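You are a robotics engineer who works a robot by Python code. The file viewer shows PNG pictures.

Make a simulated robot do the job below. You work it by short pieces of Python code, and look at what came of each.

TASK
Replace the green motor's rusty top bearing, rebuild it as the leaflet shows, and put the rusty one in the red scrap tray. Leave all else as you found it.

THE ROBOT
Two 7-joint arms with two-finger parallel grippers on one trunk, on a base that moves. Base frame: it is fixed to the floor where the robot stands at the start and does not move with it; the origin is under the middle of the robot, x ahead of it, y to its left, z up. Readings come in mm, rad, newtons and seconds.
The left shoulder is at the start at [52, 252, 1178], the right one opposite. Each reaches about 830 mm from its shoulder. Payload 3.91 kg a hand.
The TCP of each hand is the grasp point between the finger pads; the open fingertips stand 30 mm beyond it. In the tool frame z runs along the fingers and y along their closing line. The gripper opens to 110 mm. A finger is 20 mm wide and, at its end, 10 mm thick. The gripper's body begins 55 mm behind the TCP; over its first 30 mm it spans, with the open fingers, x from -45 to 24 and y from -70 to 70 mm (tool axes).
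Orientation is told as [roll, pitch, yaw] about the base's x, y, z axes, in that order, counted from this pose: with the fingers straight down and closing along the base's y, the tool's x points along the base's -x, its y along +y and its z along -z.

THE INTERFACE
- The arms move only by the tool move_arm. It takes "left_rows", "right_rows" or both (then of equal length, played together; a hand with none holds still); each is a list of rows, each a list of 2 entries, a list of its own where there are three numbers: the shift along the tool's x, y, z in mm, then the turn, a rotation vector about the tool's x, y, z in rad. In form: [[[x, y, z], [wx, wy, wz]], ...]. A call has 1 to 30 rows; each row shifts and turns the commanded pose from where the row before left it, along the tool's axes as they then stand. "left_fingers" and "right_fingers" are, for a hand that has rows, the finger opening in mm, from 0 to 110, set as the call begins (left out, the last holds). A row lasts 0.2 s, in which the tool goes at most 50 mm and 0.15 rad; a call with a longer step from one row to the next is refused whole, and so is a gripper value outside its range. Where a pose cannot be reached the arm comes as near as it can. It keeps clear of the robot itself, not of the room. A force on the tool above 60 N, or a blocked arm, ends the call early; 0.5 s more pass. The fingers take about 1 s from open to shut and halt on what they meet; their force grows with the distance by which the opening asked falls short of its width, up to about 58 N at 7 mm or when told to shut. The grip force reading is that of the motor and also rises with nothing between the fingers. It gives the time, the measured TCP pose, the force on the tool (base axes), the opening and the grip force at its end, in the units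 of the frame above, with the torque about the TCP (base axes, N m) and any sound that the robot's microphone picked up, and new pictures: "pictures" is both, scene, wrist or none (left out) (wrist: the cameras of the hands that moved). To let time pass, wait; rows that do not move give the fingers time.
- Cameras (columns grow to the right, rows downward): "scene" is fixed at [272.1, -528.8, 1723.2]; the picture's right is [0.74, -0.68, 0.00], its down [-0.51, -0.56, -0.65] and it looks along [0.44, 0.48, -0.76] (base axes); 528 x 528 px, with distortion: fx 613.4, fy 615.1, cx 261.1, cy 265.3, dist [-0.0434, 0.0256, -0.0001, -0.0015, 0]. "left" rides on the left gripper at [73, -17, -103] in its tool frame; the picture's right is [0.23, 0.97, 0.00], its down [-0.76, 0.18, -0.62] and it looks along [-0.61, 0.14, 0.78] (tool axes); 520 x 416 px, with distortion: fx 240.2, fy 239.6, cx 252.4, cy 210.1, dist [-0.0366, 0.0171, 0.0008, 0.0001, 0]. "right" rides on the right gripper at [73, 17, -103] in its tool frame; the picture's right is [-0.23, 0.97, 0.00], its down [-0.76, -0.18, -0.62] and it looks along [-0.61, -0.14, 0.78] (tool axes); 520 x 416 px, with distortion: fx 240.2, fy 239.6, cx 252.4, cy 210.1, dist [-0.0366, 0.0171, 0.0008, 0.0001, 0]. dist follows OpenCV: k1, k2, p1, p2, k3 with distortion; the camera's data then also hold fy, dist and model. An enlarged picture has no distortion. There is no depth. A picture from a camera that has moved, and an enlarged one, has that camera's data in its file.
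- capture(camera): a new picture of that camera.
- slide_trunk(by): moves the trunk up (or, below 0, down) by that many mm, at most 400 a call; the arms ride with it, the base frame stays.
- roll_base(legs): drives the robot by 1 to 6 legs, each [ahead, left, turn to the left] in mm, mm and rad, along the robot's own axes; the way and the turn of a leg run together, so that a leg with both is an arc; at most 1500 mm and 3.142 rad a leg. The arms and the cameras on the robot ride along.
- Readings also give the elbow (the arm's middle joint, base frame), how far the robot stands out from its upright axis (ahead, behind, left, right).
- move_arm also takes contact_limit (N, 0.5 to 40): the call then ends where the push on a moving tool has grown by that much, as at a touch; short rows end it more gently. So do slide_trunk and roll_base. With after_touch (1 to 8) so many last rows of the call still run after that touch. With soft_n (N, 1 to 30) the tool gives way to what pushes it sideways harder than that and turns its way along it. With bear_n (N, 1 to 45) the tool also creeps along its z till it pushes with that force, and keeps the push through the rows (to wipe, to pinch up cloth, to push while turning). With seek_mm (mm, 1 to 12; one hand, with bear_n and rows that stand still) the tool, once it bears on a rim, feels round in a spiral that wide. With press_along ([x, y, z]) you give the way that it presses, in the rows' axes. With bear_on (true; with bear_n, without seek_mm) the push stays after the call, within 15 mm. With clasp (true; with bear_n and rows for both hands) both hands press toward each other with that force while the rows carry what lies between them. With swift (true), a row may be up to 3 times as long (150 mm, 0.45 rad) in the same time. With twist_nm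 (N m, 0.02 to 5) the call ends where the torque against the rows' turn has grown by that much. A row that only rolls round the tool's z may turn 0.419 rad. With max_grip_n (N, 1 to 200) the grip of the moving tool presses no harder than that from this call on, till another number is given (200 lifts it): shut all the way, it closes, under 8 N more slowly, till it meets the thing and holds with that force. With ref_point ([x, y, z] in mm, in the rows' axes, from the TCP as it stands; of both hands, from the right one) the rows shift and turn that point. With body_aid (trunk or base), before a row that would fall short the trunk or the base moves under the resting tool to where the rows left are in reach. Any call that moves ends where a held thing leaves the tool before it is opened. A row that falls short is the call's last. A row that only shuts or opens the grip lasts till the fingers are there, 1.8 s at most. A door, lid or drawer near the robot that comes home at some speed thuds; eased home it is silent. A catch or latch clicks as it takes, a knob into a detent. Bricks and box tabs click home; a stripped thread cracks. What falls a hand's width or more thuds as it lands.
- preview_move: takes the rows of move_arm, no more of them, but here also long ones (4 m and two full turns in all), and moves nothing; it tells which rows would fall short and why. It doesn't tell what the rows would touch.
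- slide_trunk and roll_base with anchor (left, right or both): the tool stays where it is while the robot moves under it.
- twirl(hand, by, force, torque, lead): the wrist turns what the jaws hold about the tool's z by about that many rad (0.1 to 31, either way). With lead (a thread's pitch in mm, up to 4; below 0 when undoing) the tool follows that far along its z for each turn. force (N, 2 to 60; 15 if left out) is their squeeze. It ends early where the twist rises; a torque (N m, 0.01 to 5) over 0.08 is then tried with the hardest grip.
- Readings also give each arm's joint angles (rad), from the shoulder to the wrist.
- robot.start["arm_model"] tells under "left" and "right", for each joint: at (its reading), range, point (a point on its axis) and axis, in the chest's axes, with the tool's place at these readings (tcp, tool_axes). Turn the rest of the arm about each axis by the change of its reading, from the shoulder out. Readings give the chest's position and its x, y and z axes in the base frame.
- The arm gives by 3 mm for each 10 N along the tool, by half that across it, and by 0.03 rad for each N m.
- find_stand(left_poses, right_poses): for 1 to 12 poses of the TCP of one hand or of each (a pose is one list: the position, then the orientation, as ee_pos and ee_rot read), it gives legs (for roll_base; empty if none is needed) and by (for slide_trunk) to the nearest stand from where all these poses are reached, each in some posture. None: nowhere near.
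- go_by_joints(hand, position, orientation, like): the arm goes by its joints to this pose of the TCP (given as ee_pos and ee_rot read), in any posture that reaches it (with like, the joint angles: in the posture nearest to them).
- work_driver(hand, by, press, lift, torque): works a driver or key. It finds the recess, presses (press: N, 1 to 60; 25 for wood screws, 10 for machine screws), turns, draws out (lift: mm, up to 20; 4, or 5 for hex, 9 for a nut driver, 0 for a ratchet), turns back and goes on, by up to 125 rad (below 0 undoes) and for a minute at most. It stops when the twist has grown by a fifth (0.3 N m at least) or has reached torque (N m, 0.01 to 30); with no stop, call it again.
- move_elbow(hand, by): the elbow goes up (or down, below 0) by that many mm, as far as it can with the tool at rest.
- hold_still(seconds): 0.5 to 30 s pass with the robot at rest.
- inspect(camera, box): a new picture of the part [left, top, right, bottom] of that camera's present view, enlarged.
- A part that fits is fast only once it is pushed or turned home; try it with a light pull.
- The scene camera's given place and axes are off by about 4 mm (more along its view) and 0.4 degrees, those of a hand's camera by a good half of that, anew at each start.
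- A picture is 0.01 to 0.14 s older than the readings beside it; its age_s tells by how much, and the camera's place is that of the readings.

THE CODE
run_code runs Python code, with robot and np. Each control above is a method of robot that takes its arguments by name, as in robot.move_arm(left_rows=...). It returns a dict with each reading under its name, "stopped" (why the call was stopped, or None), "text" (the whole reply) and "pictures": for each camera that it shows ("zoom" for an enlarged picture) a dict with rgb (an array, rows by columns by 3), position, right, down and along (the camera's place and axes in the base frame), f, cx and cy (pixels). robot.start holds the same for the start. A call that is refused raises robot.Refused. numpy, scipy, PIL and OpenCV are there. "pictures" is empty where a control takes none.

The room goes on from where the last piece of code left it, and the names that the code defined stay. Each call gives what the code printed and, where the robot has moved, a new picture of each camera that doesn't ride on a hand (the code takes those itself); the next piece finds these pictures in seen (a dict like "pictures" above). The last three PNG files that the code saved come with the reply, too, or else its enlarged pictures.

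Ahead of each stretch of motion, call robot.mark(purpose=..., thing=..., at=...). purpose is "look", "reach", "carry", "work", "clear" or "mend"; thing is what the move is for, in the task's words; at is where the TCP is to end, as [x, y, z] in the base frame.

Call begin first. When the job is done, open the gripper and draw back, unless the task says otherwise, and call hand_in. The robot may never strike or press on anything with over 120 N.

Request:
begin()

```text
The code runs in /workdir/runs/start0.
time_s: 0.0
left_ee_pos: [270.6, 127.6, 1225.7]
left_ee_rot: [-0.003, 0.0, 0.001]
left_ft_force: [0.0, 0.7, -0.2]
left_moment: [-0.02, 0.0, 0.0]
left_opening: 110.2
left_grasp_force: 0.0
left_joint angles: [2.363, 0.583, -1.107, 2.197, -0.867, 1.873, -1.332]
left_elbow: [318.3, 410.6, 1305.5]
right_ee_pos: [270.7, -127.8, 1225.1]
right_ee_rot: [0.0, -0.002, -0.001]
right_ft_force: [-0.3, -0.1, -0.7]
right_moment: [0.03, 0.0, 0.0]
right_opening: 110.1
right_grasp_force: 0.1
right_joint angles: [2.203, 0.492, -0.923, 2.197, -0.897, 2.011, -1.21]
right_elbow: [345.3, -391.0, 1267.8]
trunk travel left (down, up): [-438.0, 77.0]
robot x, y, heading: [3.1, -2.1, -0.001]
stands out: [420.0, 280.0, 486.0, 463.0]
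chest position: [32.8, 0.3, 1185.6]
chest axes: [[0.9244, 0.0, -0.3815], [0.0, 1.0, 0.0], [0.3815, 0.0, 0.9244]]
at 0 s; pictures: scene
```

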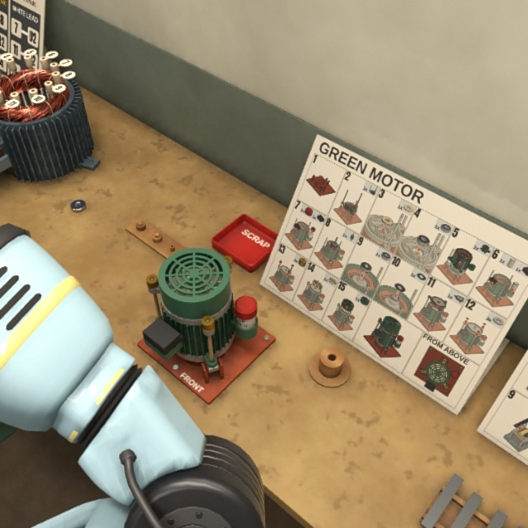

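```python
from PIL import Image
import json
def save(p,name):
    Image.fromarray(np.asarray(p['rgb']).astype('uint8')).save(name)
print(robot.start.keys())
print(robot.start['text'])
r=robot.inspect(camera='scene',box=[255,125,528,420]); p=r['pictures']['zoom']; print(p['rgb'].shape,{k:v for k,v in p.items() if k!='rgb'}); save(p,'a.png')
r=robot.inspect(camera='scene',box=[120,230,290,410]); p=r['pictures']['zoom']; save(p,'b.png')
```

```text
dict_keys(['stopped', 'text', 'time_s', 'left_ee_pos', 'left_ee_rot', 'left_ft_force', 'left_moment', 'left_opening', 'left_grasp_force', 'left_joint angles', 'left_elbow', 'right_ee_pos', 'right_ee_rot', 'right_ft_force', 'right_moment', 'right_opening', 'right_grasp_force', 'right_joint angles', 'right_elbow', 'trunk travel left (down, up)', 'robot x, y, heading', 'stands out', 'chest position', 'chest axes', 'pictures', 'arm_model'])
time_s: 0.0
left_ee_pos: [270.6, 127.6, 1225.7]
left_ee_rot: [-0.003, 0.0, 0.001]
left_ft_force: [0.0, 0.7, -0.2]
left_moment: [-0.02, 0.0, 0.0]
left_opening: 110.2
left_grasp_force: 0.0
left_joint angles: [2.363, 0.583, -1.107, 2.197, -0.867, 1.873, -1.332]
left_elbow: [318.3, 410.6, 1305.5]
right_ee_pos: [270.7, -127.8, 1225.1]
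right_ee_rot: [0.0, -0.002, -0.001]
right_ft_force: [-0.3, -0.1, -0.7]
right_moment: [0.03, 0.0, 0.0]
right_opening: 110.1
right_grasp_force: 0.1
right_joint angles: [2.203, 0.492, -0.923, 2.197, -0.897, 2.011, -1.21]
right_elbow: [345.3, -391.0, 1267.8]
trunk travel left (down, up): [-438.0, 77.0]
robot x, y, heading: [3.1, -2.1, -0.001]
stands out: [420.0, 280.0, 486.0, 463.0]
chest position: [32.8, 0.3, 1185.6]
chest axes: [[0.9244, 0.0, -0.3815], [0.0, 1.0, 0.0], [0.3815, 0.0, 0.9244]]
(528, 528, 3) {'position': array([ 272.1, -528.8, 1723.2]), 'right': array([ 0.7352, -0.6778,  0.    ]), 'down': array([-0.5124, -0.5558, -0.6546]), 'along': array([ 0.4437,  0.4813, -0.7559]), 'f': 1089.1, 'cx': 44.2, 'cy': 250.9, 'age_s': 0.028}
at 0 s; pictures: a.png, b.png
```

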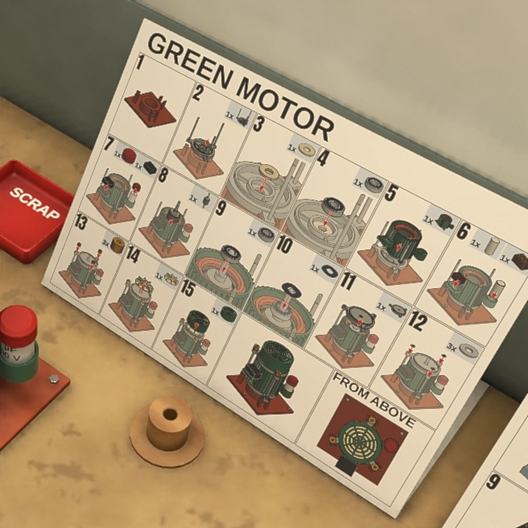

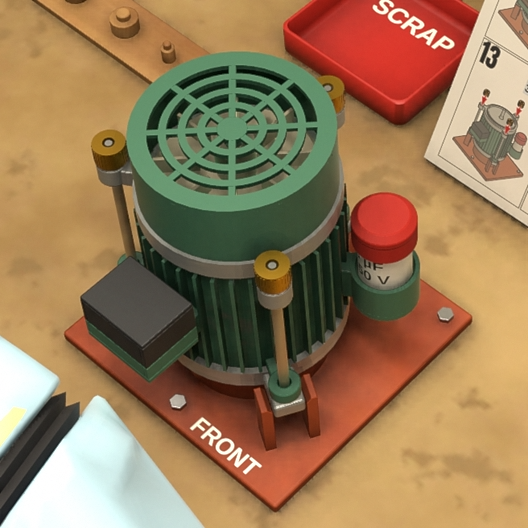

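```python
def zoom(cam,box,name=None):
    r=robot.inspect(camera=cam,box=box); p=r['pictures']['zoom']
    if name: save(p,name)
    return p
def zc(cam,cx,cy,w,name=None):
    return zoom(cam,[int(cx-w/2),int(cy-w/2),int(cx+w/2),int(cy+w/2)],name)
def mont(ps,name,cols=2):
    ims=[np.asarray(p['rgb']).astype('uint8') for p in ps]
    h=max(i.shape[0] for i in ims); w=max(i.shape[1] for i in ims)
    rows=(len(ims)+cols-1)//cols
    M=np.zeros((rows*h,cols*w,3),'uint8')
    for k,i in enumerate(ims): M[(k//cols)*h:(k//cols)*h+i.shape[0],(k%cols)*w:(k%cols)*w+i.shape[1]]=i
    Image.fromarray(M).save(name)
mont([zc('scene',335,190,80),zc('scene',388,220,70),zc('scene',422,240,70),zc('scene',480,275,90)],'a.png')
mont([zc('scene',315,238,80),zc('scene',362,272,66),zc('scene',398,293,66),zc('scene',452,322,90)],'b.png')
mont([zc('scene',285,272,60),zc('scene',315,288,60),zc('scene',345,308,60),zc('scene',388,332,66)],'c.png')
```

```text
at 0 s; pictures: a.png, b.png, c.png
```

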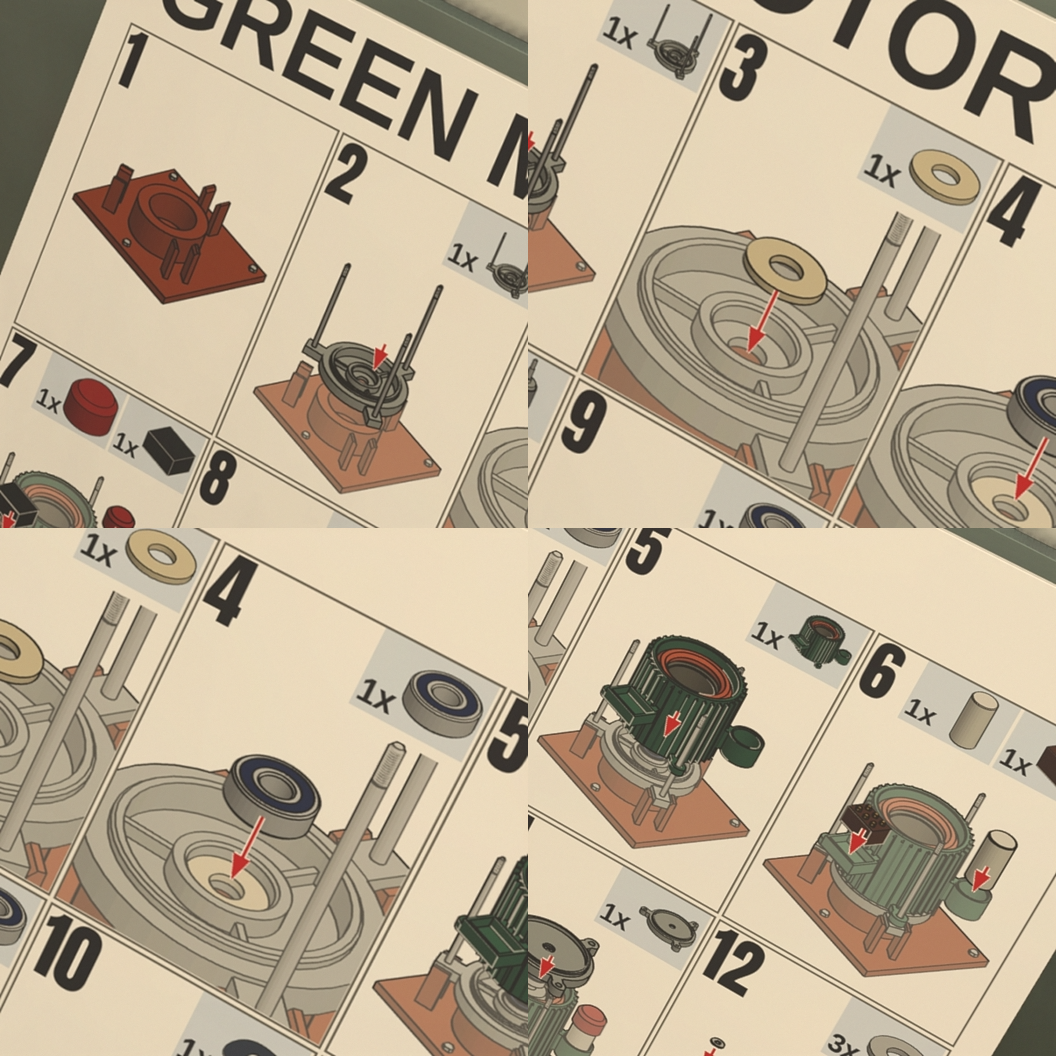

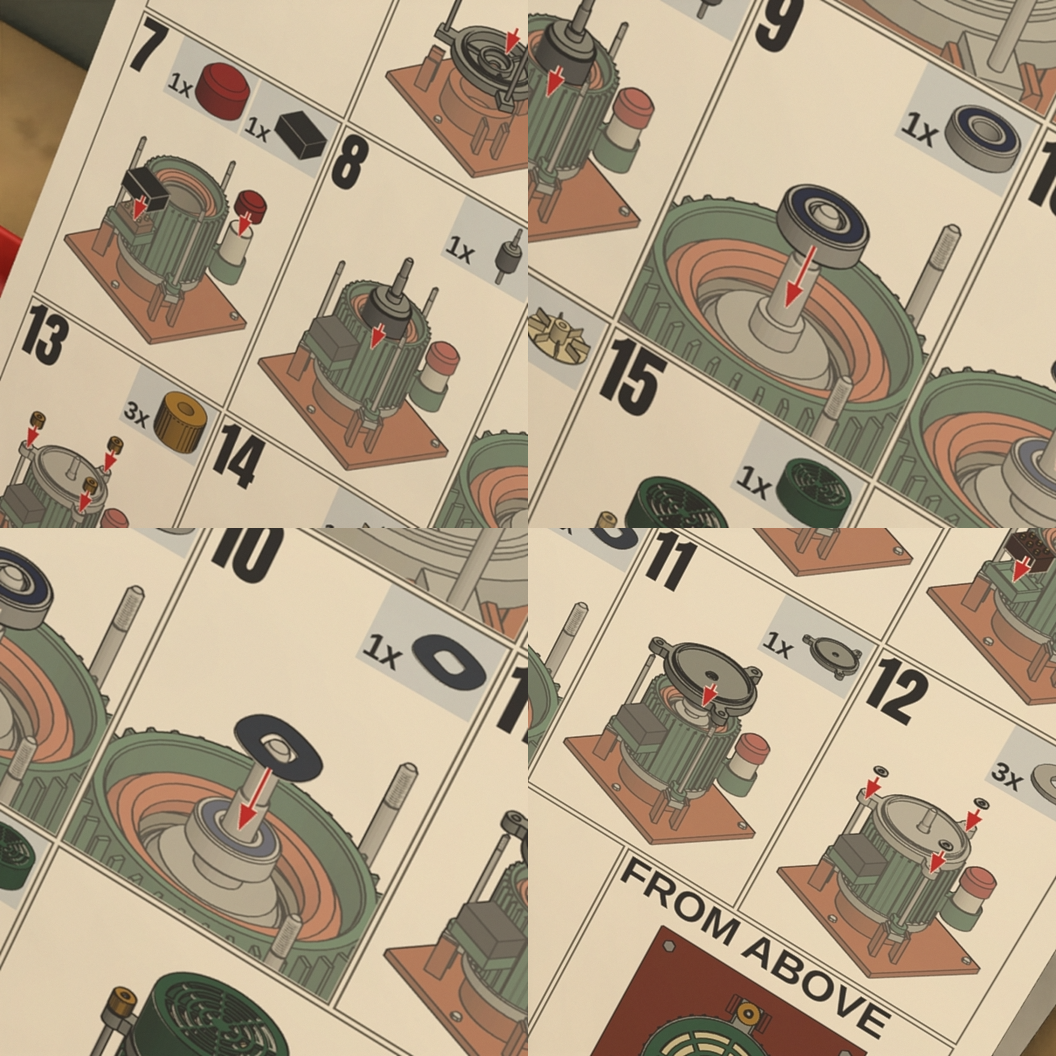

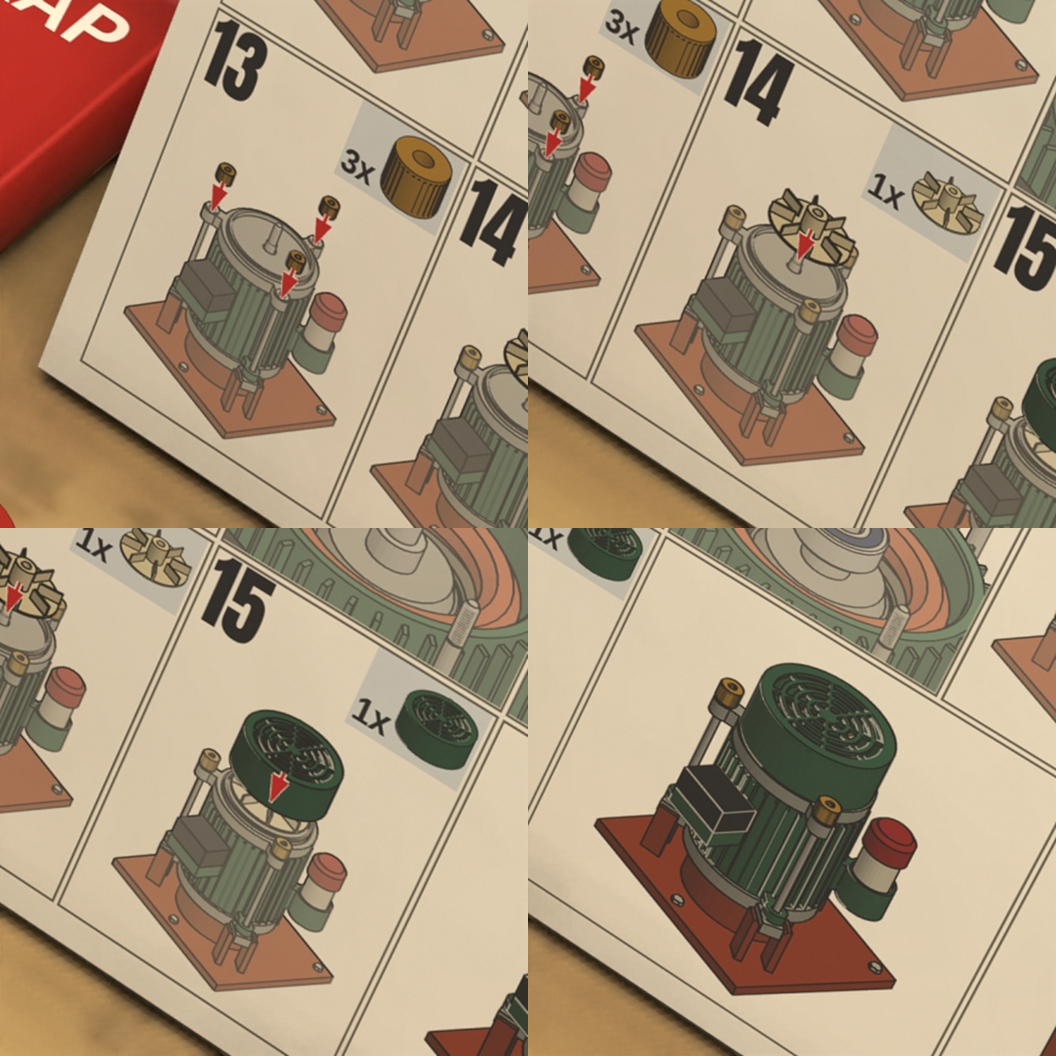

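```python
mont([zc('scene',438,368,70),zc('scene',78,205,40),zc('scene',155,240,80),zc('scene',330,366,60)],'a.png')
pl=robot.capture(camera='left')['pictures']['left']; pr=robot.capture(camera='right')['pictures']['right']
mont([pl,pr],'b.png')
mont([zc('scene',208,326,30),zc('scene',152,282,30),zc('scene',226,262,30),zc('scene',195,280,88)],'c.png')
for p in (pl,pr): print({k:v for k,v in p.items() if k!='rgb'})
ps=robot.capture(camera='scene')['pictures']['scene'];print({k:v for k,v in ps.items() if k!='rgb'})
print(robot.start['arm_model'])
```

```text
{'position': array([ 199.1,  109.2, 1328.5]), 'right': array([-2.293e-01,  9.734e-01, -6.000e-04]), 'down': array([0.7614, 0.1797, 0.6229]), 'along': array([ 0.6064,  0.1423, -0.7823]), 'f': 240.2, 'cx': 252.4, 'cy': 210.1, 'fy': 239.6, 'dist': array([-0.0366,  0.0171,  0.0008,  0.0001,  0.    ]), 'model': 'radial', 'age_s': 0.017}
{'position': array([ 196.9, -110.8, 1328.3]), 'right': array([2.250e-01, 9.744e-01, 3.000e-04]), 'down': array([ 0.7613, -0.176 ,  0.6241]), 'along': array([ 0.6082, -0.1402, -0.7813]), 'f': 240.2, 'cx': 252.4, 'cy': 210.1, 'fy': 239.6, 'dist': array([-0.0366,  0.0171,  0.0008,  0.0001,  0.    ]), 'model': 'radial', 'age_s': 0.024}
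{'position': array([ 272.1, -528.8, 1723.2]), 'right': array([ 0.7352, -0.6778,  0.    ]), 'down': array([-0.5124, -0.5558, -0.6546]), 'along': array([ 0.4437,  0.4813, -0.7559]), 'f': 613.4, 'cx': 261.1, 'cy': 265.3, 'fy': 615.1, 'dist': array([-0.0434,  0.0256, -0.0001, -0.0015,  0.    ]), 'model': 'radial', 'age_s': 0.028}
{'left': {'at': [2.363, 0.58207, -1.10671, 2.19754, -0.86691, 1.87187, -1.33151], 'range': [[-1.15192, 2.96706], [-0.40143, 2.56563], [-2.56563, 2.56563], [0.03491, 2.51327], [-2.86234, 2.86234], [-2.00713, 2.00713], [-3.00197, 3.00197]], 'point': [[20.0, 182.0, 0.0], [20.0, 252.0, 0.0], [78.6, 306.9, 59.4], [216.0, 412.6, 217.8], [199.0, 321.6, 262.6], [131.7, 127.9, 302.1], [152.6, 127.8, 251.3]], 'axis': [[0.0, -1.0, 0.0], [-0.7119, 0.0, 0.7022], [-0.5866, -0.5498, -0.5947], [0.8095, -0.3739, -0.4527], [0.3225, 0.9274, -0.1893], [0.8979, -0.2365, 0.3712], [-0.3817, 0.0016, 0.9243]], 'slides': [False, False, False, False, False, False, False], 'tcp': [204.2, 127.6, 126.5], 'tool_axes': [[-0.9243, -0.0006, -0.3817], [0.0001, 1.0, -0.0017], [0.3817, -0.0016, -0.9243]]}, 'right': {'at': [2.20191, 0.49253, -0.92293, 2.19719, -0.89727, 2.00992, -1.20969], 'range': [[-1.15192, 2.96706], [-0.40143, 2.56563], [-2.56563, 2.56563], [0.03491, 2.51327], [-2.86234, 2.86234], [-2.00713, 2.00713], [-3.00197, 3.00197]], 'point': [[20.0, -182.0, 0.0], [20.0, -252.0, 0.0], [91.0, -299.2, 51.9], [255.2, -388.3, 194.3], [226.5, -304.2, 246.0], [130.7, -127.4, 302.4], [151.7, -127.4, 251.6]], 'axis': [[0.0, -1.0, 0.0], [0.59, 0.0, -0.8074], [0.7114, -0.4729, 0.5199], [-0.7009, -0.5317, 0.4754], [-0.4588, 0.8464, 0.2703], [-0.864, -0.3541, -0.3579], [0.3826, 0.0001, -0.9239]], 'slides': [False, False, False, False, False, False, False], 'tcp': [203.4, -127.4, 126.9], 'tool_axes':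 [[-0.9239, -0.0007, -0.3826], [-0.0007, 1.0, -0.0002], [0.3826, 0.0001, -0.9239]]}}
at 0 s; pictures: a.png, b.png, c.png
```

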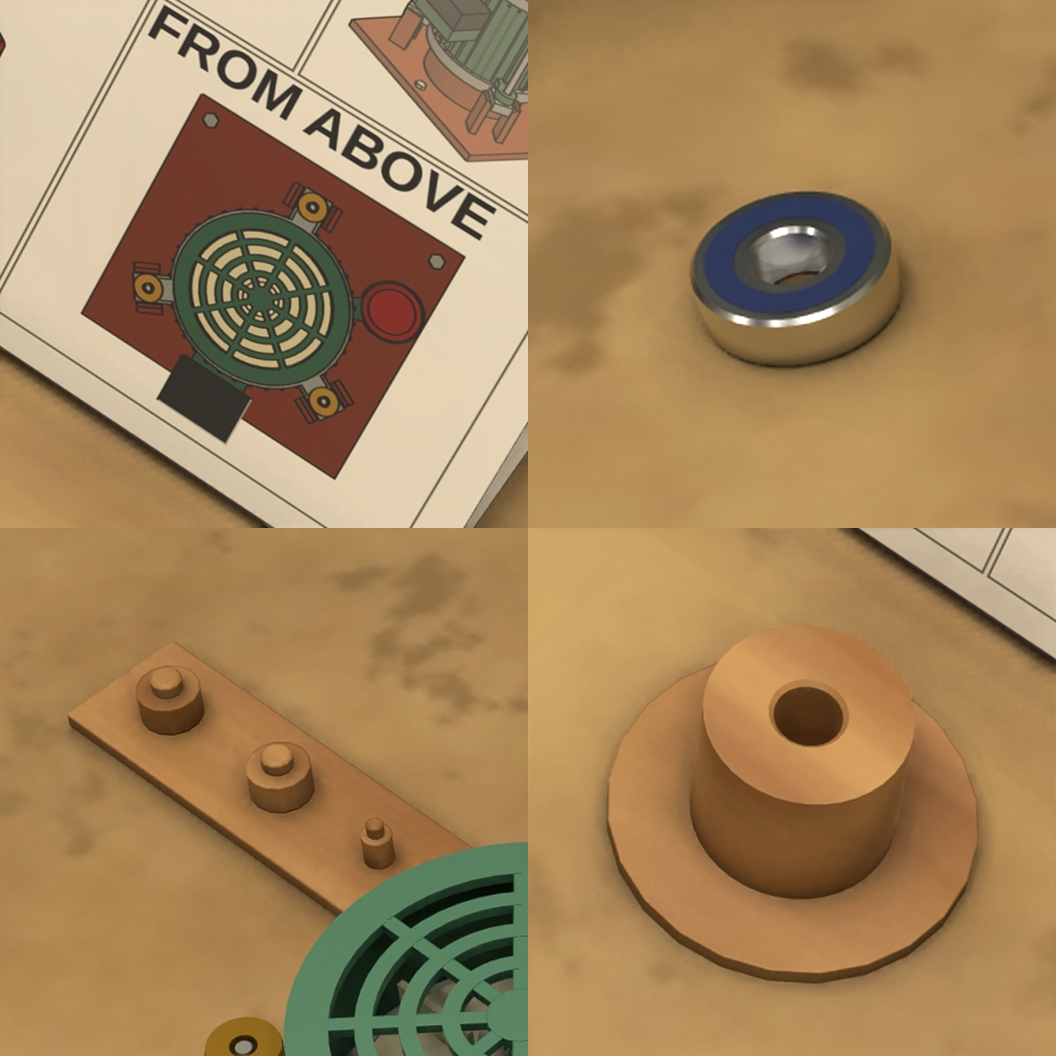

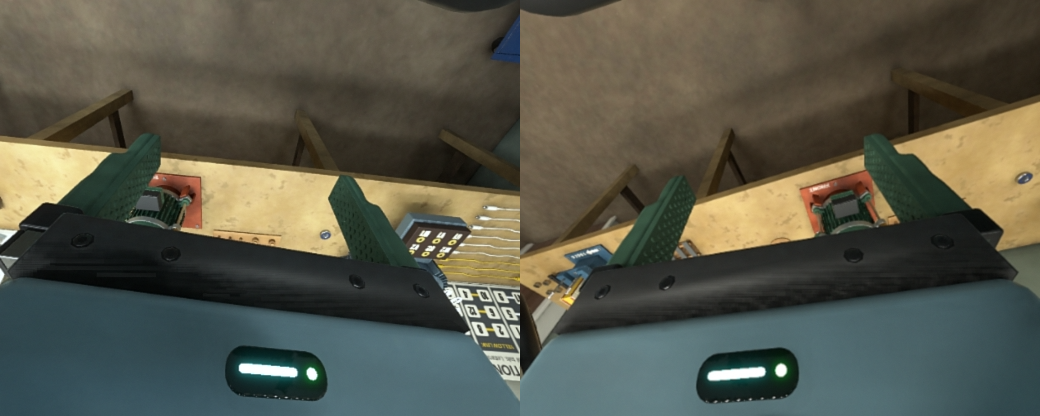

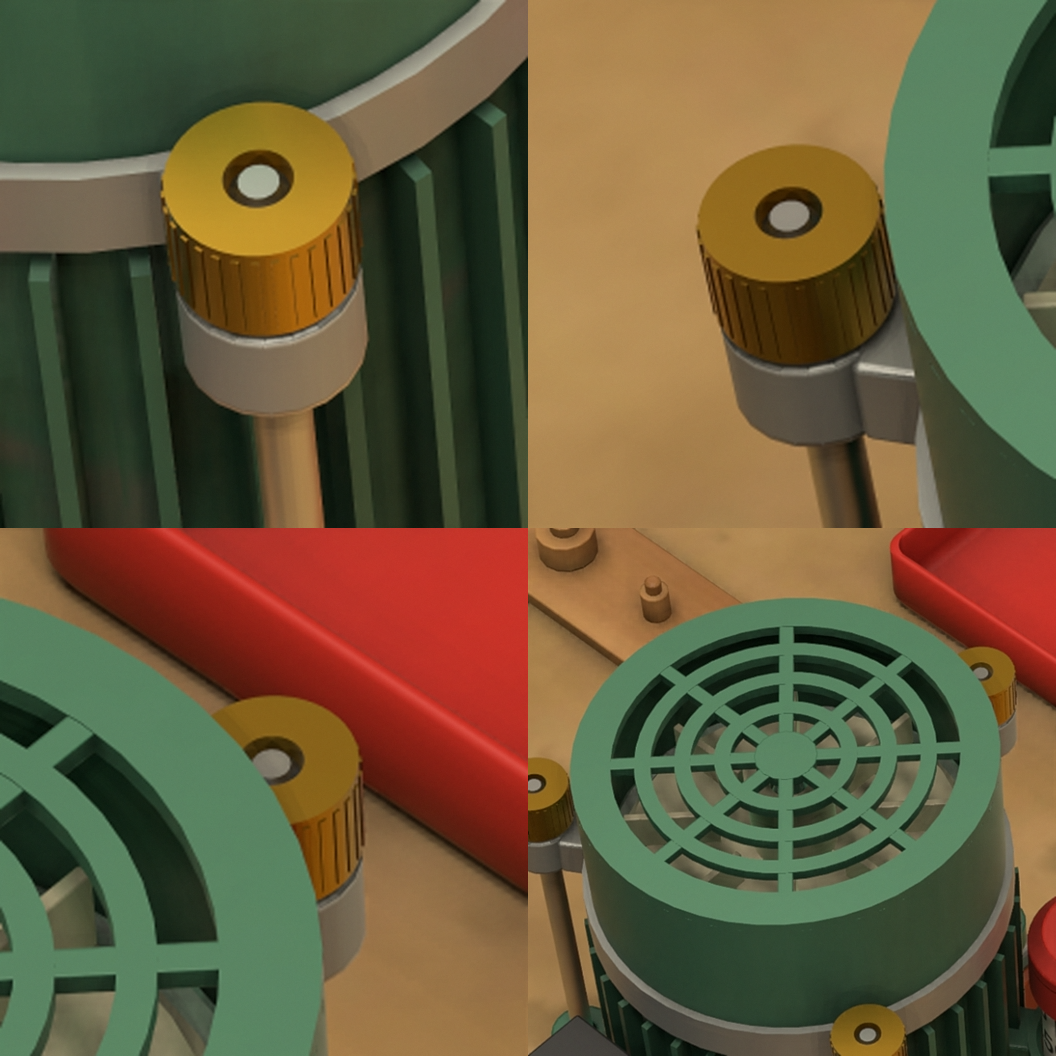

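```python
import cv2
from scipy.spatial.transform import Rotation as Rot
from scipy.optimize import least_squares
def camR(p):
    R=np.array([p['right'],p['down'],p['along']],float)
    U,S,Vt=np.linalg.svd(R); return U@Vt
def ray(p,u,v):
    R=camR(p)
    if 'dist' in p and p['dist'] is not None:
        K=np.array([[p['f'],0,p['cx']],[0,p.get('fy',p['f']),p['cy']],[0,0,1.]])
        x,y=cv2.undistortPoints(np.array([[[u,v]]],float),K,np.array(p['dist'],float))[0,0]
    else:
        x=(u-p['cx'])/p['f']; y=(v-p['cy'])/p.get('fy',p['f'])
    d=R.T@np.array([x,y,1.]); return np.array(p['position'],float),d/np.linalg.norm(d)
def proj(p,X):
    X=np.atleast_2d(np.array(X,float)); R=camR(p)
    c=(X-np.array(p['position']))@R.T; x=c[:,0]/c[:,2]; y=c[:,1]/c[:,2]
    if 'dist' in p and p['dist'] is not None:
        k1,k2,p1,p2,k3=p['dist']; r2=x*x+y*y; s=1+k1*r2+k2*r2**2+k3*r2**3
        x,y=x*s+2*p1*x*y+p2*(r2+2*x*x), y*s+p1*(r2+2*y*y)+2*p2*x*y
    return np.stack([p['f']*x+p['cx'],p.get('fy',p['f'])*y+p['cy']],1)
def onz(p,u,v,z):
    o,d=ray(p,u,v); return o+d*(z-o[2])/d[2]
def tri(*obs):
    A=np.zeros((3,3));b=np.zeros(3); rs=[ray(*o) for o in obs]
    for o,d in rs:
        M=np.eye(3)-np.outer(d,d);A+=M;b+=M@o
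    X=np.linalg.solve(A,b)
    return X,[round(float(np.linalg.norm(np.cross(X-o,d))),2) for o,d in rs]
np.set_printoptions(precision=2,suppress=True,linewidth=150)
L1=zc('left',165,200,86); L2=zc('left',270,236,130); R1=zc('right',320,205,86); R2=zc('right',500,180,40)
L3=zc('left',326,235,40)
mont([L1,R1,L2,R2],'a.png'); save(L3,'b.png')
print(L1['rgb'].shape)
```

```text
(417, 520, 3)
at 0 s; pictures: a.png, b.png
```

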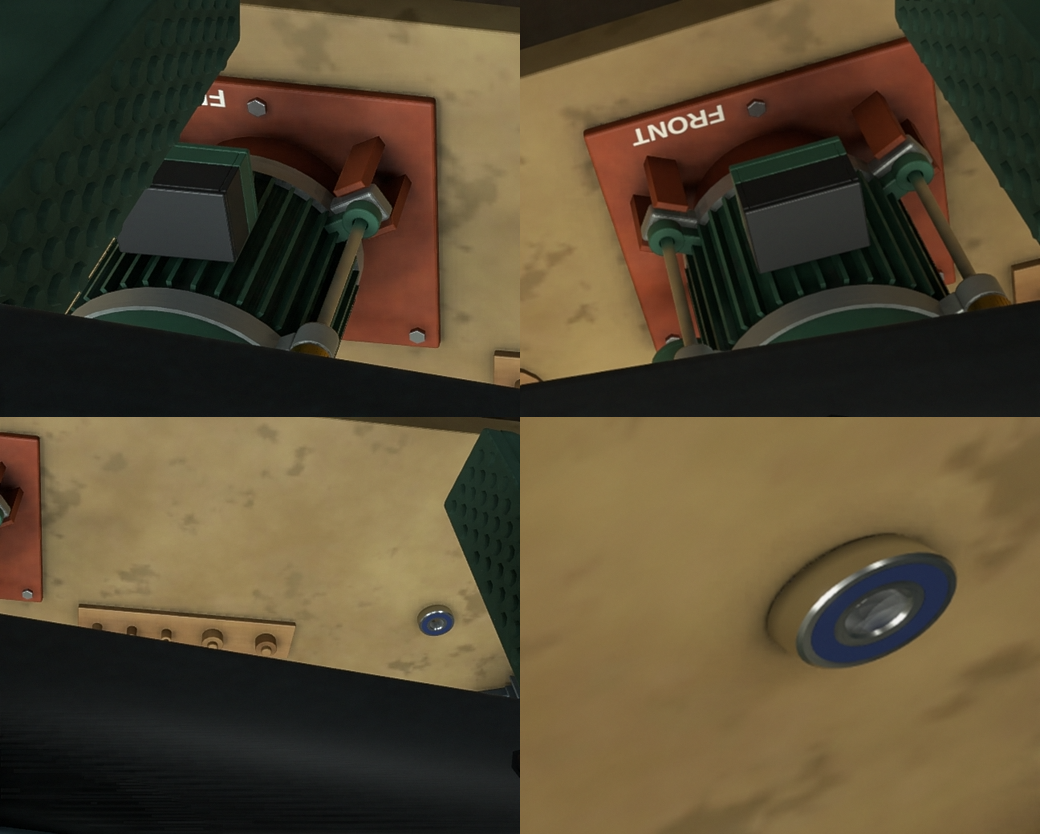

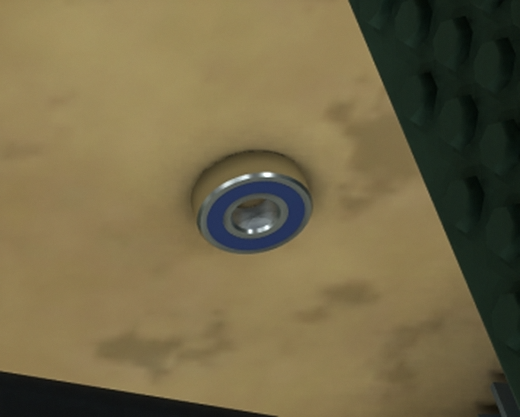

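```python
S1=zoom('scene',[120,230,290,410]); S2=zc('scene',78,205,40); S3=zc('scene',155,240,80); S4=zc('scene',195,280,88)
print('front bolt',tri((S1,178,402),(L1,256,106),(R1,756-520,108)))
print('FL corner',tri((S1,66,334),(L1,436,99)))
print('FR corner',tri((S1,276,507),(R1,584-520,131)))
print('bearing',tri((S2,790-528,251),(L3,256,214),(R2,877-520,610-417)))
print('bearing LR',tri((L3,256,214),(R2,877-520,610-417)))
print('bolt LR',tri((L1,256,106),(R1,756-520,108)))
print('peg corner',tri((S3,68,717-528),(L2,295,625-417)))
```

```text
front bolt (array([537.13, -30.8 , 832.79]), [1.36, 1.42, 1.48])
FL corner (array([518.08,  56.41, 824.54]), [0.37, 0.37])
FR corner (array([ 535.4 , -118.86,  828.62]), [0.48, 0.48])
bearing (array([628.55, 428.36, 828.91]), [1.19, 1.4, 2.18])
bearing LR (array([636.34, 435.19, 820.15]), [0.78, 0.78])
bolt LR (array([541.8 , -31.18, 827.12]), [0.02, 0.02])
peg corner (array([662.56, 304.34, 826.19]), [1.02, 1.02])
at 0 s; pictures: 033_zoom.png, 034_zoom.png, 035_zoom.png
```

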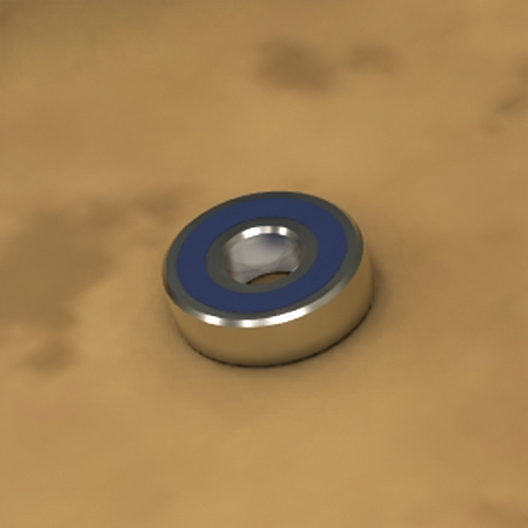

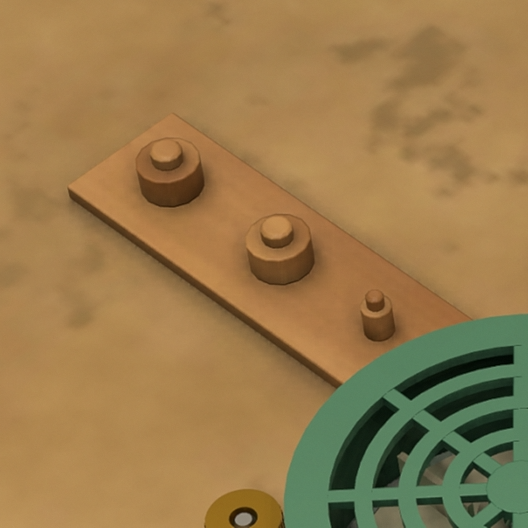

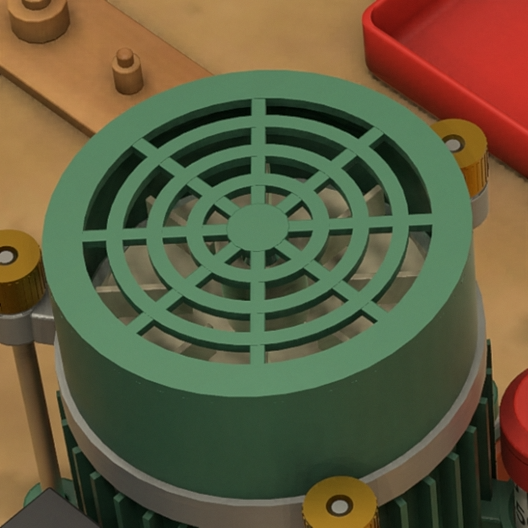

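```python
a=tri((L1,358,222),(R1,914-520,174));print('left ring',a)
b=tri((S1,283,386),(R1,668-520,238));print('right ring',b)
for z in (826,):
    for n,uv in dict(FL=(66,334),FR=(276,507),BR=(472,319)).items(): print(n,onz(S1,*uv,z))
print('BL',onz(L1,440,345,826))
for z in (940,945,950,955,960,965,970):
    N=np.array([onz(S1,*uv,z) for uv in ((108,143),(272,265),(328,87))]);c=N.mean(0)
    print(z,N[:,:2].tolist() if 0 else N[:,:2].round(1).tolist(),c,np.linalg.norm(N-c,axis=1))
for z in (970,975,980,985,990,995): 
    print(z,onz(S4,258,228,z),np.linalg.norm(onz(S4,43,240,z)-onz(S4,474,222,z)))
print('tbox',tri((S1,81,299),(L1,233,261)),tri((S1,81,299),(R1,869-520,246)),tri((S1,146,349),(R1,760-520,272)))
```

```text
left ring (array([561.65,  32.08, 878.73]), [0.48, 0.48])
right ring (array([570.22, -88.13, 881.8 ]), [1.04, 1.04])
FL [517.34  55.21 826.  ]
FR [ 536.56 -117.29  826.  ]
BR [ 701.99 -100.5   826.  ]
BL [686.1   75.77 826.  ]
940 [[578.3, 70.9], [592.6, -57.4], [697.2, 18.7]] [622.69  10.74 940.  ] [74.8  74.49 74.91]
945 [[576.3, 67.1], [590.6, -60.4], [694.5, 15.2]] [620.45   7.3  945.  ] [74.32 74.02 74.43]
950 [[574.4, 63.3], [588.5, -63.4], [691.7, 11.7]] [618.21   3.85 950.  ] [73.84 73.54 73.95]
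955 [[572.4, 59.4], [586.5, -66.4], [689.0, 8.2]] [615.97   0.41 955.  ] [73.36 73.06 73.47]
960 [[570.5, 55.6], [584.4, -69.4], [686.3, 4.7]] [613.73  -3.04 960.  ] [72.89 72.59 72.99]
965 [[568.5, 51.8], [582.4, -72.5], [683.6, 1.2]] [611.5   -6.48 965.  ] [72.41 72.11 72.52]
970 [[566.5, 48.0], [580.3, -75.5], [680.9, -2.3]] [609.26  -9.93 970.  ] [71.93 71.64 72.04]
970 [622.45  10.19 970.  ] 115.07721146019895
975 [620.12   6.61 975.  ] 114.31328945103672
980 [617.79   3.03 980.  ] 113.54936744187462
985 [615.47  -0.54 985.  ] 112.78544543271224
990 [613.14  -4.12 990.  ] 112.02152342354998
995 [610.82  -7.7  995.  ] 111.25760141438776
tbox (array([512.  ,  -7.38, 959.12]), [14.67, 14.67]) (array([497.39, -25.79, 984.45]), [9.48, 9.48]) (array([506.94, -66.28, 976.76]), [10.49, 10.49])
at 0 s; pictures: none, as the robot has not moved
```

```python
def circ(P):
    P=np.array(P)[:,:2]; A=np.c_[2*P,np.ones(len(P))]; s=np.linalg.lstsq(A,(P**2).sum(1),rcond=None)[0]
    r=np.sqrt(s[2]+s[0]**2+s[1]**2); return s[:2],r,np.abs(np.linalg.norm(P-s[:2],axis=1)-r).max()
from PIL import ImageDraw
def ring(c,r,z,n=72):
    t=np.linspace(0,2*np.pi,n+1); return np.c_[c[0]+r*np.cos(t),c[1]+r*np.sin(t),np.full(n+1,z)]
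def overlay(p,curves,name=None,scale=2,pts=()):
    im=Image.fromarray(np.asarray(p['rgb']).astype('uint8')); im=im.resize((im.width*scale,im.height*scale),Image.BICUBIC); d=ImageDraw.Draw(im)
    cols=['red','cyan','yellow','magenta','lime','white','orange']
    for k,c in enumerate(curves):
        uv=(proj(p,c)+0.5)*scale-0.5
        d.line([tuple(q) for q in uv],fill=cols[k%7],width=1)
    for q in pts:
        u,v=(proj(p,q)[0]+0.5)*scale-0.5; d.line([u-5,v,u+5,v],fill='red'); d.line([u,v-5,u,v+5],fill='red')
    if name: im.save(name)
    return {'rgb':np.array(im)}
def ortho(p,c,z,half,res=0.2):
    # top view of plane z: picture up = +x, left = +y
    n=int(2*half/res); g=(np.arange(n)+0.5)*res-half
    Y,X=np.meshgrid(c[1]-g,c[0]-g)
    uv=proj(p,np.c_[X.ravel(),Y.ravel(),np.full(n*n,z)]).astype('float32')
    return {'rgb':cv2.remap(np.asarray(p['rgb']).astype('uint8'),uv[:,0].reshape(n,n),uv[:,1].reshape(n,n),cv2.INTER_CUBIC)}
for z in (985,990,995):
    N=np.array([onz(S1,*uv,z) for uv in ((108,143),(272,265),(328,87))]);c=N.mean(0)
    print(z,N[:,:2].round(1).tolist(),c,np.linalg.norm(N-c,axis=1))
for z in (1010,1017,1024):
    print(z,onz(S4,258,228,z),circ([onz(S4,*uv,z) for uv in ((43,245),(474,220),(258,69),(258,397))]))
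overlay(S4,[ring(onz(S4,258,228,1017),54,1017),ring(onz(S4,258,228,1017),54,977),ring(onz(S4,258,228,1017),54,967)],'a.png')
save(ortho(S4,(600,-24),1017,70,0.2),'b.png')
```

```text
985 [[560.7, 36.5], [574.2, -84.5], [672.7, -12.7]] [602.54 -20.26 985.  ] [70.5  70.21 70.6 ]
990 [[558.7, 32.6], [572.2, -87.5], [670.0, -16.2]] [600.31 -23.7  990.  ] [70.02 69.74 70.13]
995 [[556.8, 28.8], [570.1, -90.5], [667.3, -19.7]] [598.07 -27.15 995.  ] [69.54 69.26 69.65]
1010 [ 603.84  -18.43 1010.  ] (array([604.31, -18.28]), np.float64(54.46695905488372), np.float64(0.024692802935391))
1017 [ 600.58  -23.44 1017.  ] (array([601.05, -23.29]), np.float64(53.93237028116904), np.float64(0.024450447947131693))
1024 [ 597.33  -28.45 1024.  ] (array([597.79, -28.3 ]), np.float64(53.39778150750212), np.float64(0.024208089637625108))
at 0 s; pictures: a.png, b.png
```

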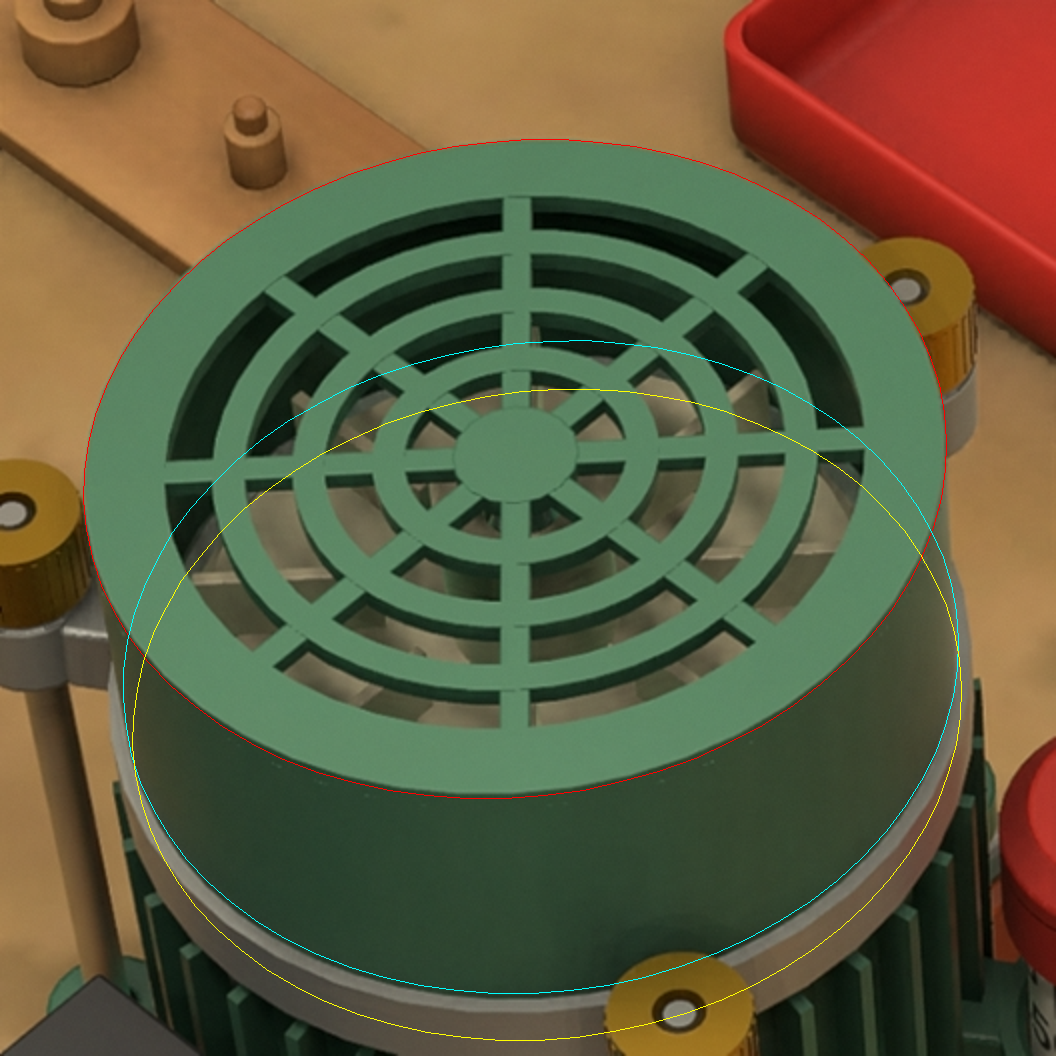

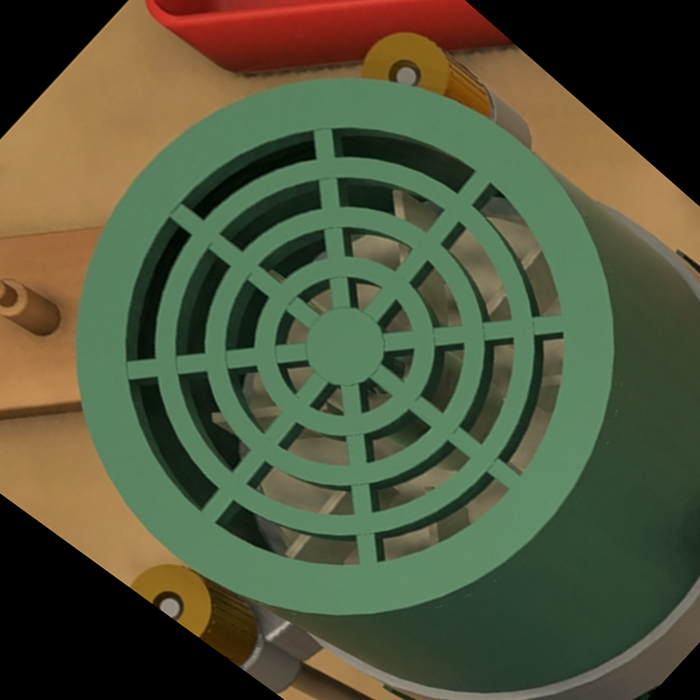

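```python
FL1=zoom('left',[85,120,205,240]); FL2=zoom('left',[310,160,430,280])
T1=zc('scene',246,243,80); S5=zc('scene',330,366,60); S6=zoom('scene',[180,400,360,528])
mont([FL1,FL2,T1,S6],'a.png')
print('bench edge',onz(pl,250,166,820),onz(pl,30,141,820),onz(pl,480,190,820))
print('stand top', onz(S5,808-528,716-528,860), onz(S5,793-528,820-528,824))
for uv in ((166,151),(277,228),(374,296)): print('peg',onz(S3,*uv,841))
```

```text
bench edge [464.55 165.57 820.  ] [ 514.22 -328.19  820.  ] [393.12 757.78 820.  ]
stand top [ 728.8  -205.96  860.  ] [ 728.44 -206.63  824.  ]
peg [686.75 282.62 841.  ]
peg [692.33 232.93 841.  ]
peg [696.87 190.66 841.  ]
at 0 s; pictures: a.png
```

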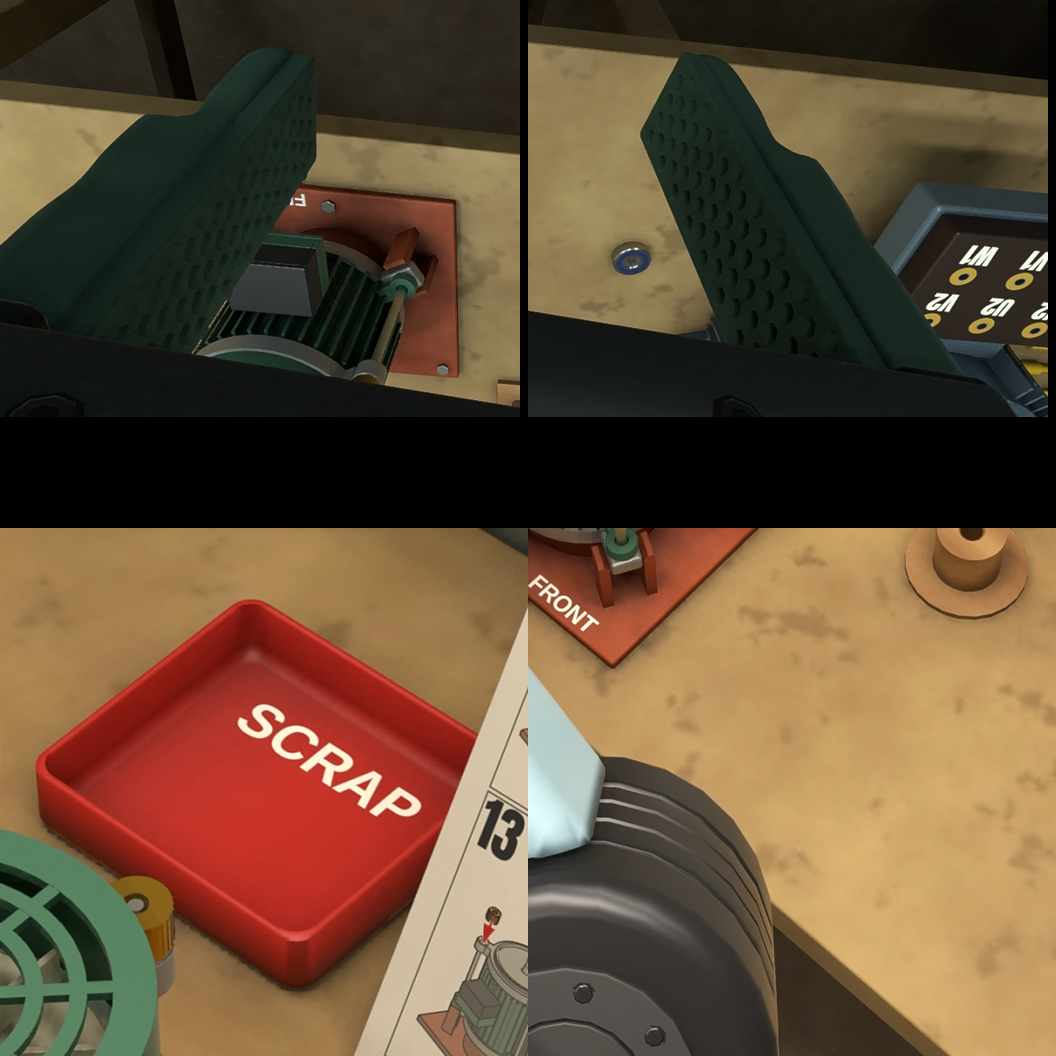

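```python
R0=np.array([[-1,0,0],[0,1,0],[0,0,-1.]])
def toR(rpy): return Rot.from_euler('xyz',rpy).as_matrix()@R0
def toRPY(R): return Rot.from_matrix(R@R0.T).as_euler('xyz')
st=dict(robot.start)
def pose(h,s=None):
    s=s or st
    return np.array(s[h+'_ee_pos'],float),toR(s[h+'_ee_rot'])
print(st['left_ee_pos'],st['left_ee_rot'],type(st['left_ee_pos']))
P,R=pose('left')
print('cam in tool',R.T@(pl['position']-P),camR(pl)@R)
def toolpt(p,u,v,axis,val,P,R):
    o,d=ray(p,u,v);o=R.T@(o-P);d=R.T@d; return o+d*(val-o[axis])/d[axis]
for p,uv,y in ((FL1,(315,57),-55),(FL1,(316,162),-55),(FL2,(683-528,53),55),(FL2,(640-528,133),55)):
    print(toolpt(p,*uv,1,y,P,R),toolpt(p,*uv,2,30,P,R))
for uv in ((35,765),(247,598),(298,944)): print('tray',onz(T1,uv[0],uv[1]-528,842))
print('tray bottom',onz(T1,300,988-528,820))
print('leaflet bottom',onz(ps,261,285,820),onz(ps,459,414,820))
for z in (1000,1040,1060,1080): print(z,onz(ps,317,135,z))
print('edge',onz(S6,773-528,902-528,820),onz(S6,950-528,1055-528,820))
poses=[[600,-24,1020,0,0,0],[572,-88,1010,0,0,0],[670,-16,1010,0,0,0],[628,428,852,0,0,0],[690,280,865,0,0,0],[810,90,860,0,0,0],[540,150,860,0,0,0],[600,-24,1120,0,0,0]]
print(robot.find_stand(left_poses=poses))
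```

```text
[270.6, 127.6, 1225.7] [-0.003, 0.0, 0.001] <class 'list'>
cam in tool [  71.52  -18.64 -102.74] [[ 0.23  0.97 -0.  ]
 [-0.76  0.18 -0.62]
 [-0.61  0.14  0.78]]
[ 13.86 -55.    20.98] [  9.66 -57.65  30.  ]
[ -4.8  -55.    21.17] [-10.24 -57.59  30.  ]
[ 8.15 55.   32.38] [ 9.26 53.71 30.  ]
[-11.07  55.    32.59] [-9.49 53.59 30.  ]
tray [763.56 149.39 842.  ]
tray [857.56 159.73 842.  ]
tray [774.    43.48 842.  ]
tray bottom [775.58  44.76 820.  ]
leaflet bottom [768.72  10.17 820.  ] [ 822.73 -405.06  820.  ]
1000 [ 998.6   101.11 1000.  ]
1040 [ 958.42   66.27 1040.  ]
1060 [ 938.33   48.85 1060.  ]
1080 [ 918.24   31.43 1080.  ]
edge [ 512.46 -274.03  820.  ] [ 524.59 -386.8   820.  ]
{'stopped': None, 'text': 'legs: [[150.0, 0.0, 0.0], [0.0, 0.0, -0.524]]\nby: 0.0', 'legs': [[150.0, 0.0, 0.0], [0.0, 0.0, -0.524]], 'by': 0.0, 'pictures': {}}
at 0 s; pictures: scene
```

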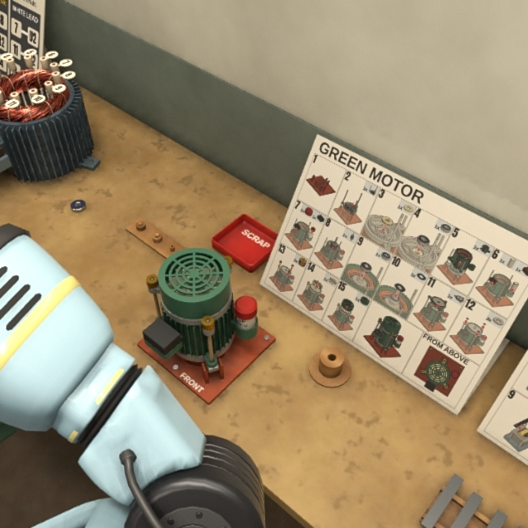

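```python
from scipy.spatial.transform import Slerp
log=[]
def upd(r):
    for k,v in r.items():
        if k not in('pictures','text'): st[k]=v
    log.append(r); return r
def show(r,h='left'):
    print('t',r.get('time_s'),'stop:',r.get('stopped'),'| pos',r[h+'_ee_pos'],'rot',r[h+'_ee_rot'],'F',r[h+'_ft_force'],'M',r[h+'_moment'],'open',r[h+'_opening'],'grip',r[h+'_grasp_force'])
    known=('time_s','left_','right_','trunk','robot x','stands','chest')
    for l in r['text'].split('\n'):
        if not l.startswith(known): print('   >',l)
def Ry(yaw,pitch=0,roll=0): return toR([np.radians(roll),np.radians(pitch),np.radians(yaw)])
def mkpath(P0,R0_,wps,v=45,w=0.14,blend=30,n=None,ease=True):
    Ps=[np.array(P0,float)]+[np.array(p,float) for p,_ in wps]; Rs=[R0_]
    for _,r in wps: Rs.append(Rs[-1] if r is None else r)
    Q=Rot.from_matrix(np.array(Rs))
    L=[max(np.linalg.norm(Ps[i+1]-Ps[i])/v,(Q[i].inv()*Q[i+1]).magnitude()/w,1e-6) for i in range(len(Ps)-1)]
    T=np.r_[0,np.cumsum(L)]; Pm=np.array(Ps)
    lin=lambda t:np.array([np.interp(t,T,Pm[:,k]) for k in range(3)])
    def at(t):
        for i in range(1,len(T)-1):
            b=min(blend/v,L[i-1]/2,L[i]/2)
            if abs(t-T[i])<b:
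                s=(t-T[i]+b)/(2*b); return (1-s)**2*lin(T[i]-b)+2*s*(1-s)*Pm[i]+s*s*lin(T[i]+b)
        return lin(t)
    sl=Slerp(T,Q)
    if n is None: n=int(np.ceil(T[-1]+(1.9 if ease and T[-1]>1 else 0)))
    n=max(n,1); wt=np.ones(n)
    if ease and n>=4: wt[0]=wt[-1]=0.35; wt[1]=wt[-2]=0.75
    elif ease and n==3: wt[0]=wt[-1]=0.6
    ts=np.minimum(np.cumsum(wt)/wt.sum()*T[-1],T[-1])
    rows=[];p=Ps[0];r=Rs[0]
    for t in ts:
        p2=at(t); r2=sl(t).as_matrix()
        rows.append([(r.T@(p2-p)).tolist(),Rot.from_matrix(r.T@r2).as_rotvec().tolist()]); p,r=p2,r2
    return rows
robot.mark(purpose='reach',thing='green motor',at=[440,60,1225])
r=upd(robot.roll_base(legs=[[150,0,-0.2]])); print(r['text'])
```

```text
time_s: 2.0
left_ee_pos: [436.6, 56.4, 1224.3]
left_ee_rot: [-0.002, 0.002, -0.198]
left_ft_force: [0.2, 0.4, -0.2]
left_moment: [-0.04, -0.04, -0.01]
left_opening: 110.2
left_grasp_force: 0.0
left_joint angles: [2.363, 0.583, -1.107, 2.197, -0.867, 1.873, -1.332]
left_elbow: [538.6, 325.2, 1306.1]
right_ee_pos: [386.4, -193.8, 1225.7]
right_ee_rot: [0.0, 0.0, -0.197]
right_ft_force: [0.3, 0.0, -0.2]
right_moment: [0.05, 0.01, 0.0]
right_opening: 110.1
right_grasp_force: 0.0
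right_joint angles: [2.203, 0.492, -0.923, 2.197, -0.897, 2.011, -1.21]
right_elbow: [407.7, -465.4, 1266.5]
trunk travel left (down, up): [-438.0, 77.0]
robot x, y, heading: [148.3, -16.7, -0.196]
stands out: [419.0, 280.0, 486.0, 463.0]
chest position: [180.0, -22.2, 1184.7]
chest axes: [[0.9065, -0.1823, -0.3809], [0.1972, 0.9804, 0.0], [0.3734, -0.0751, 0.9246]]
at 2 s; pictures: scene
```

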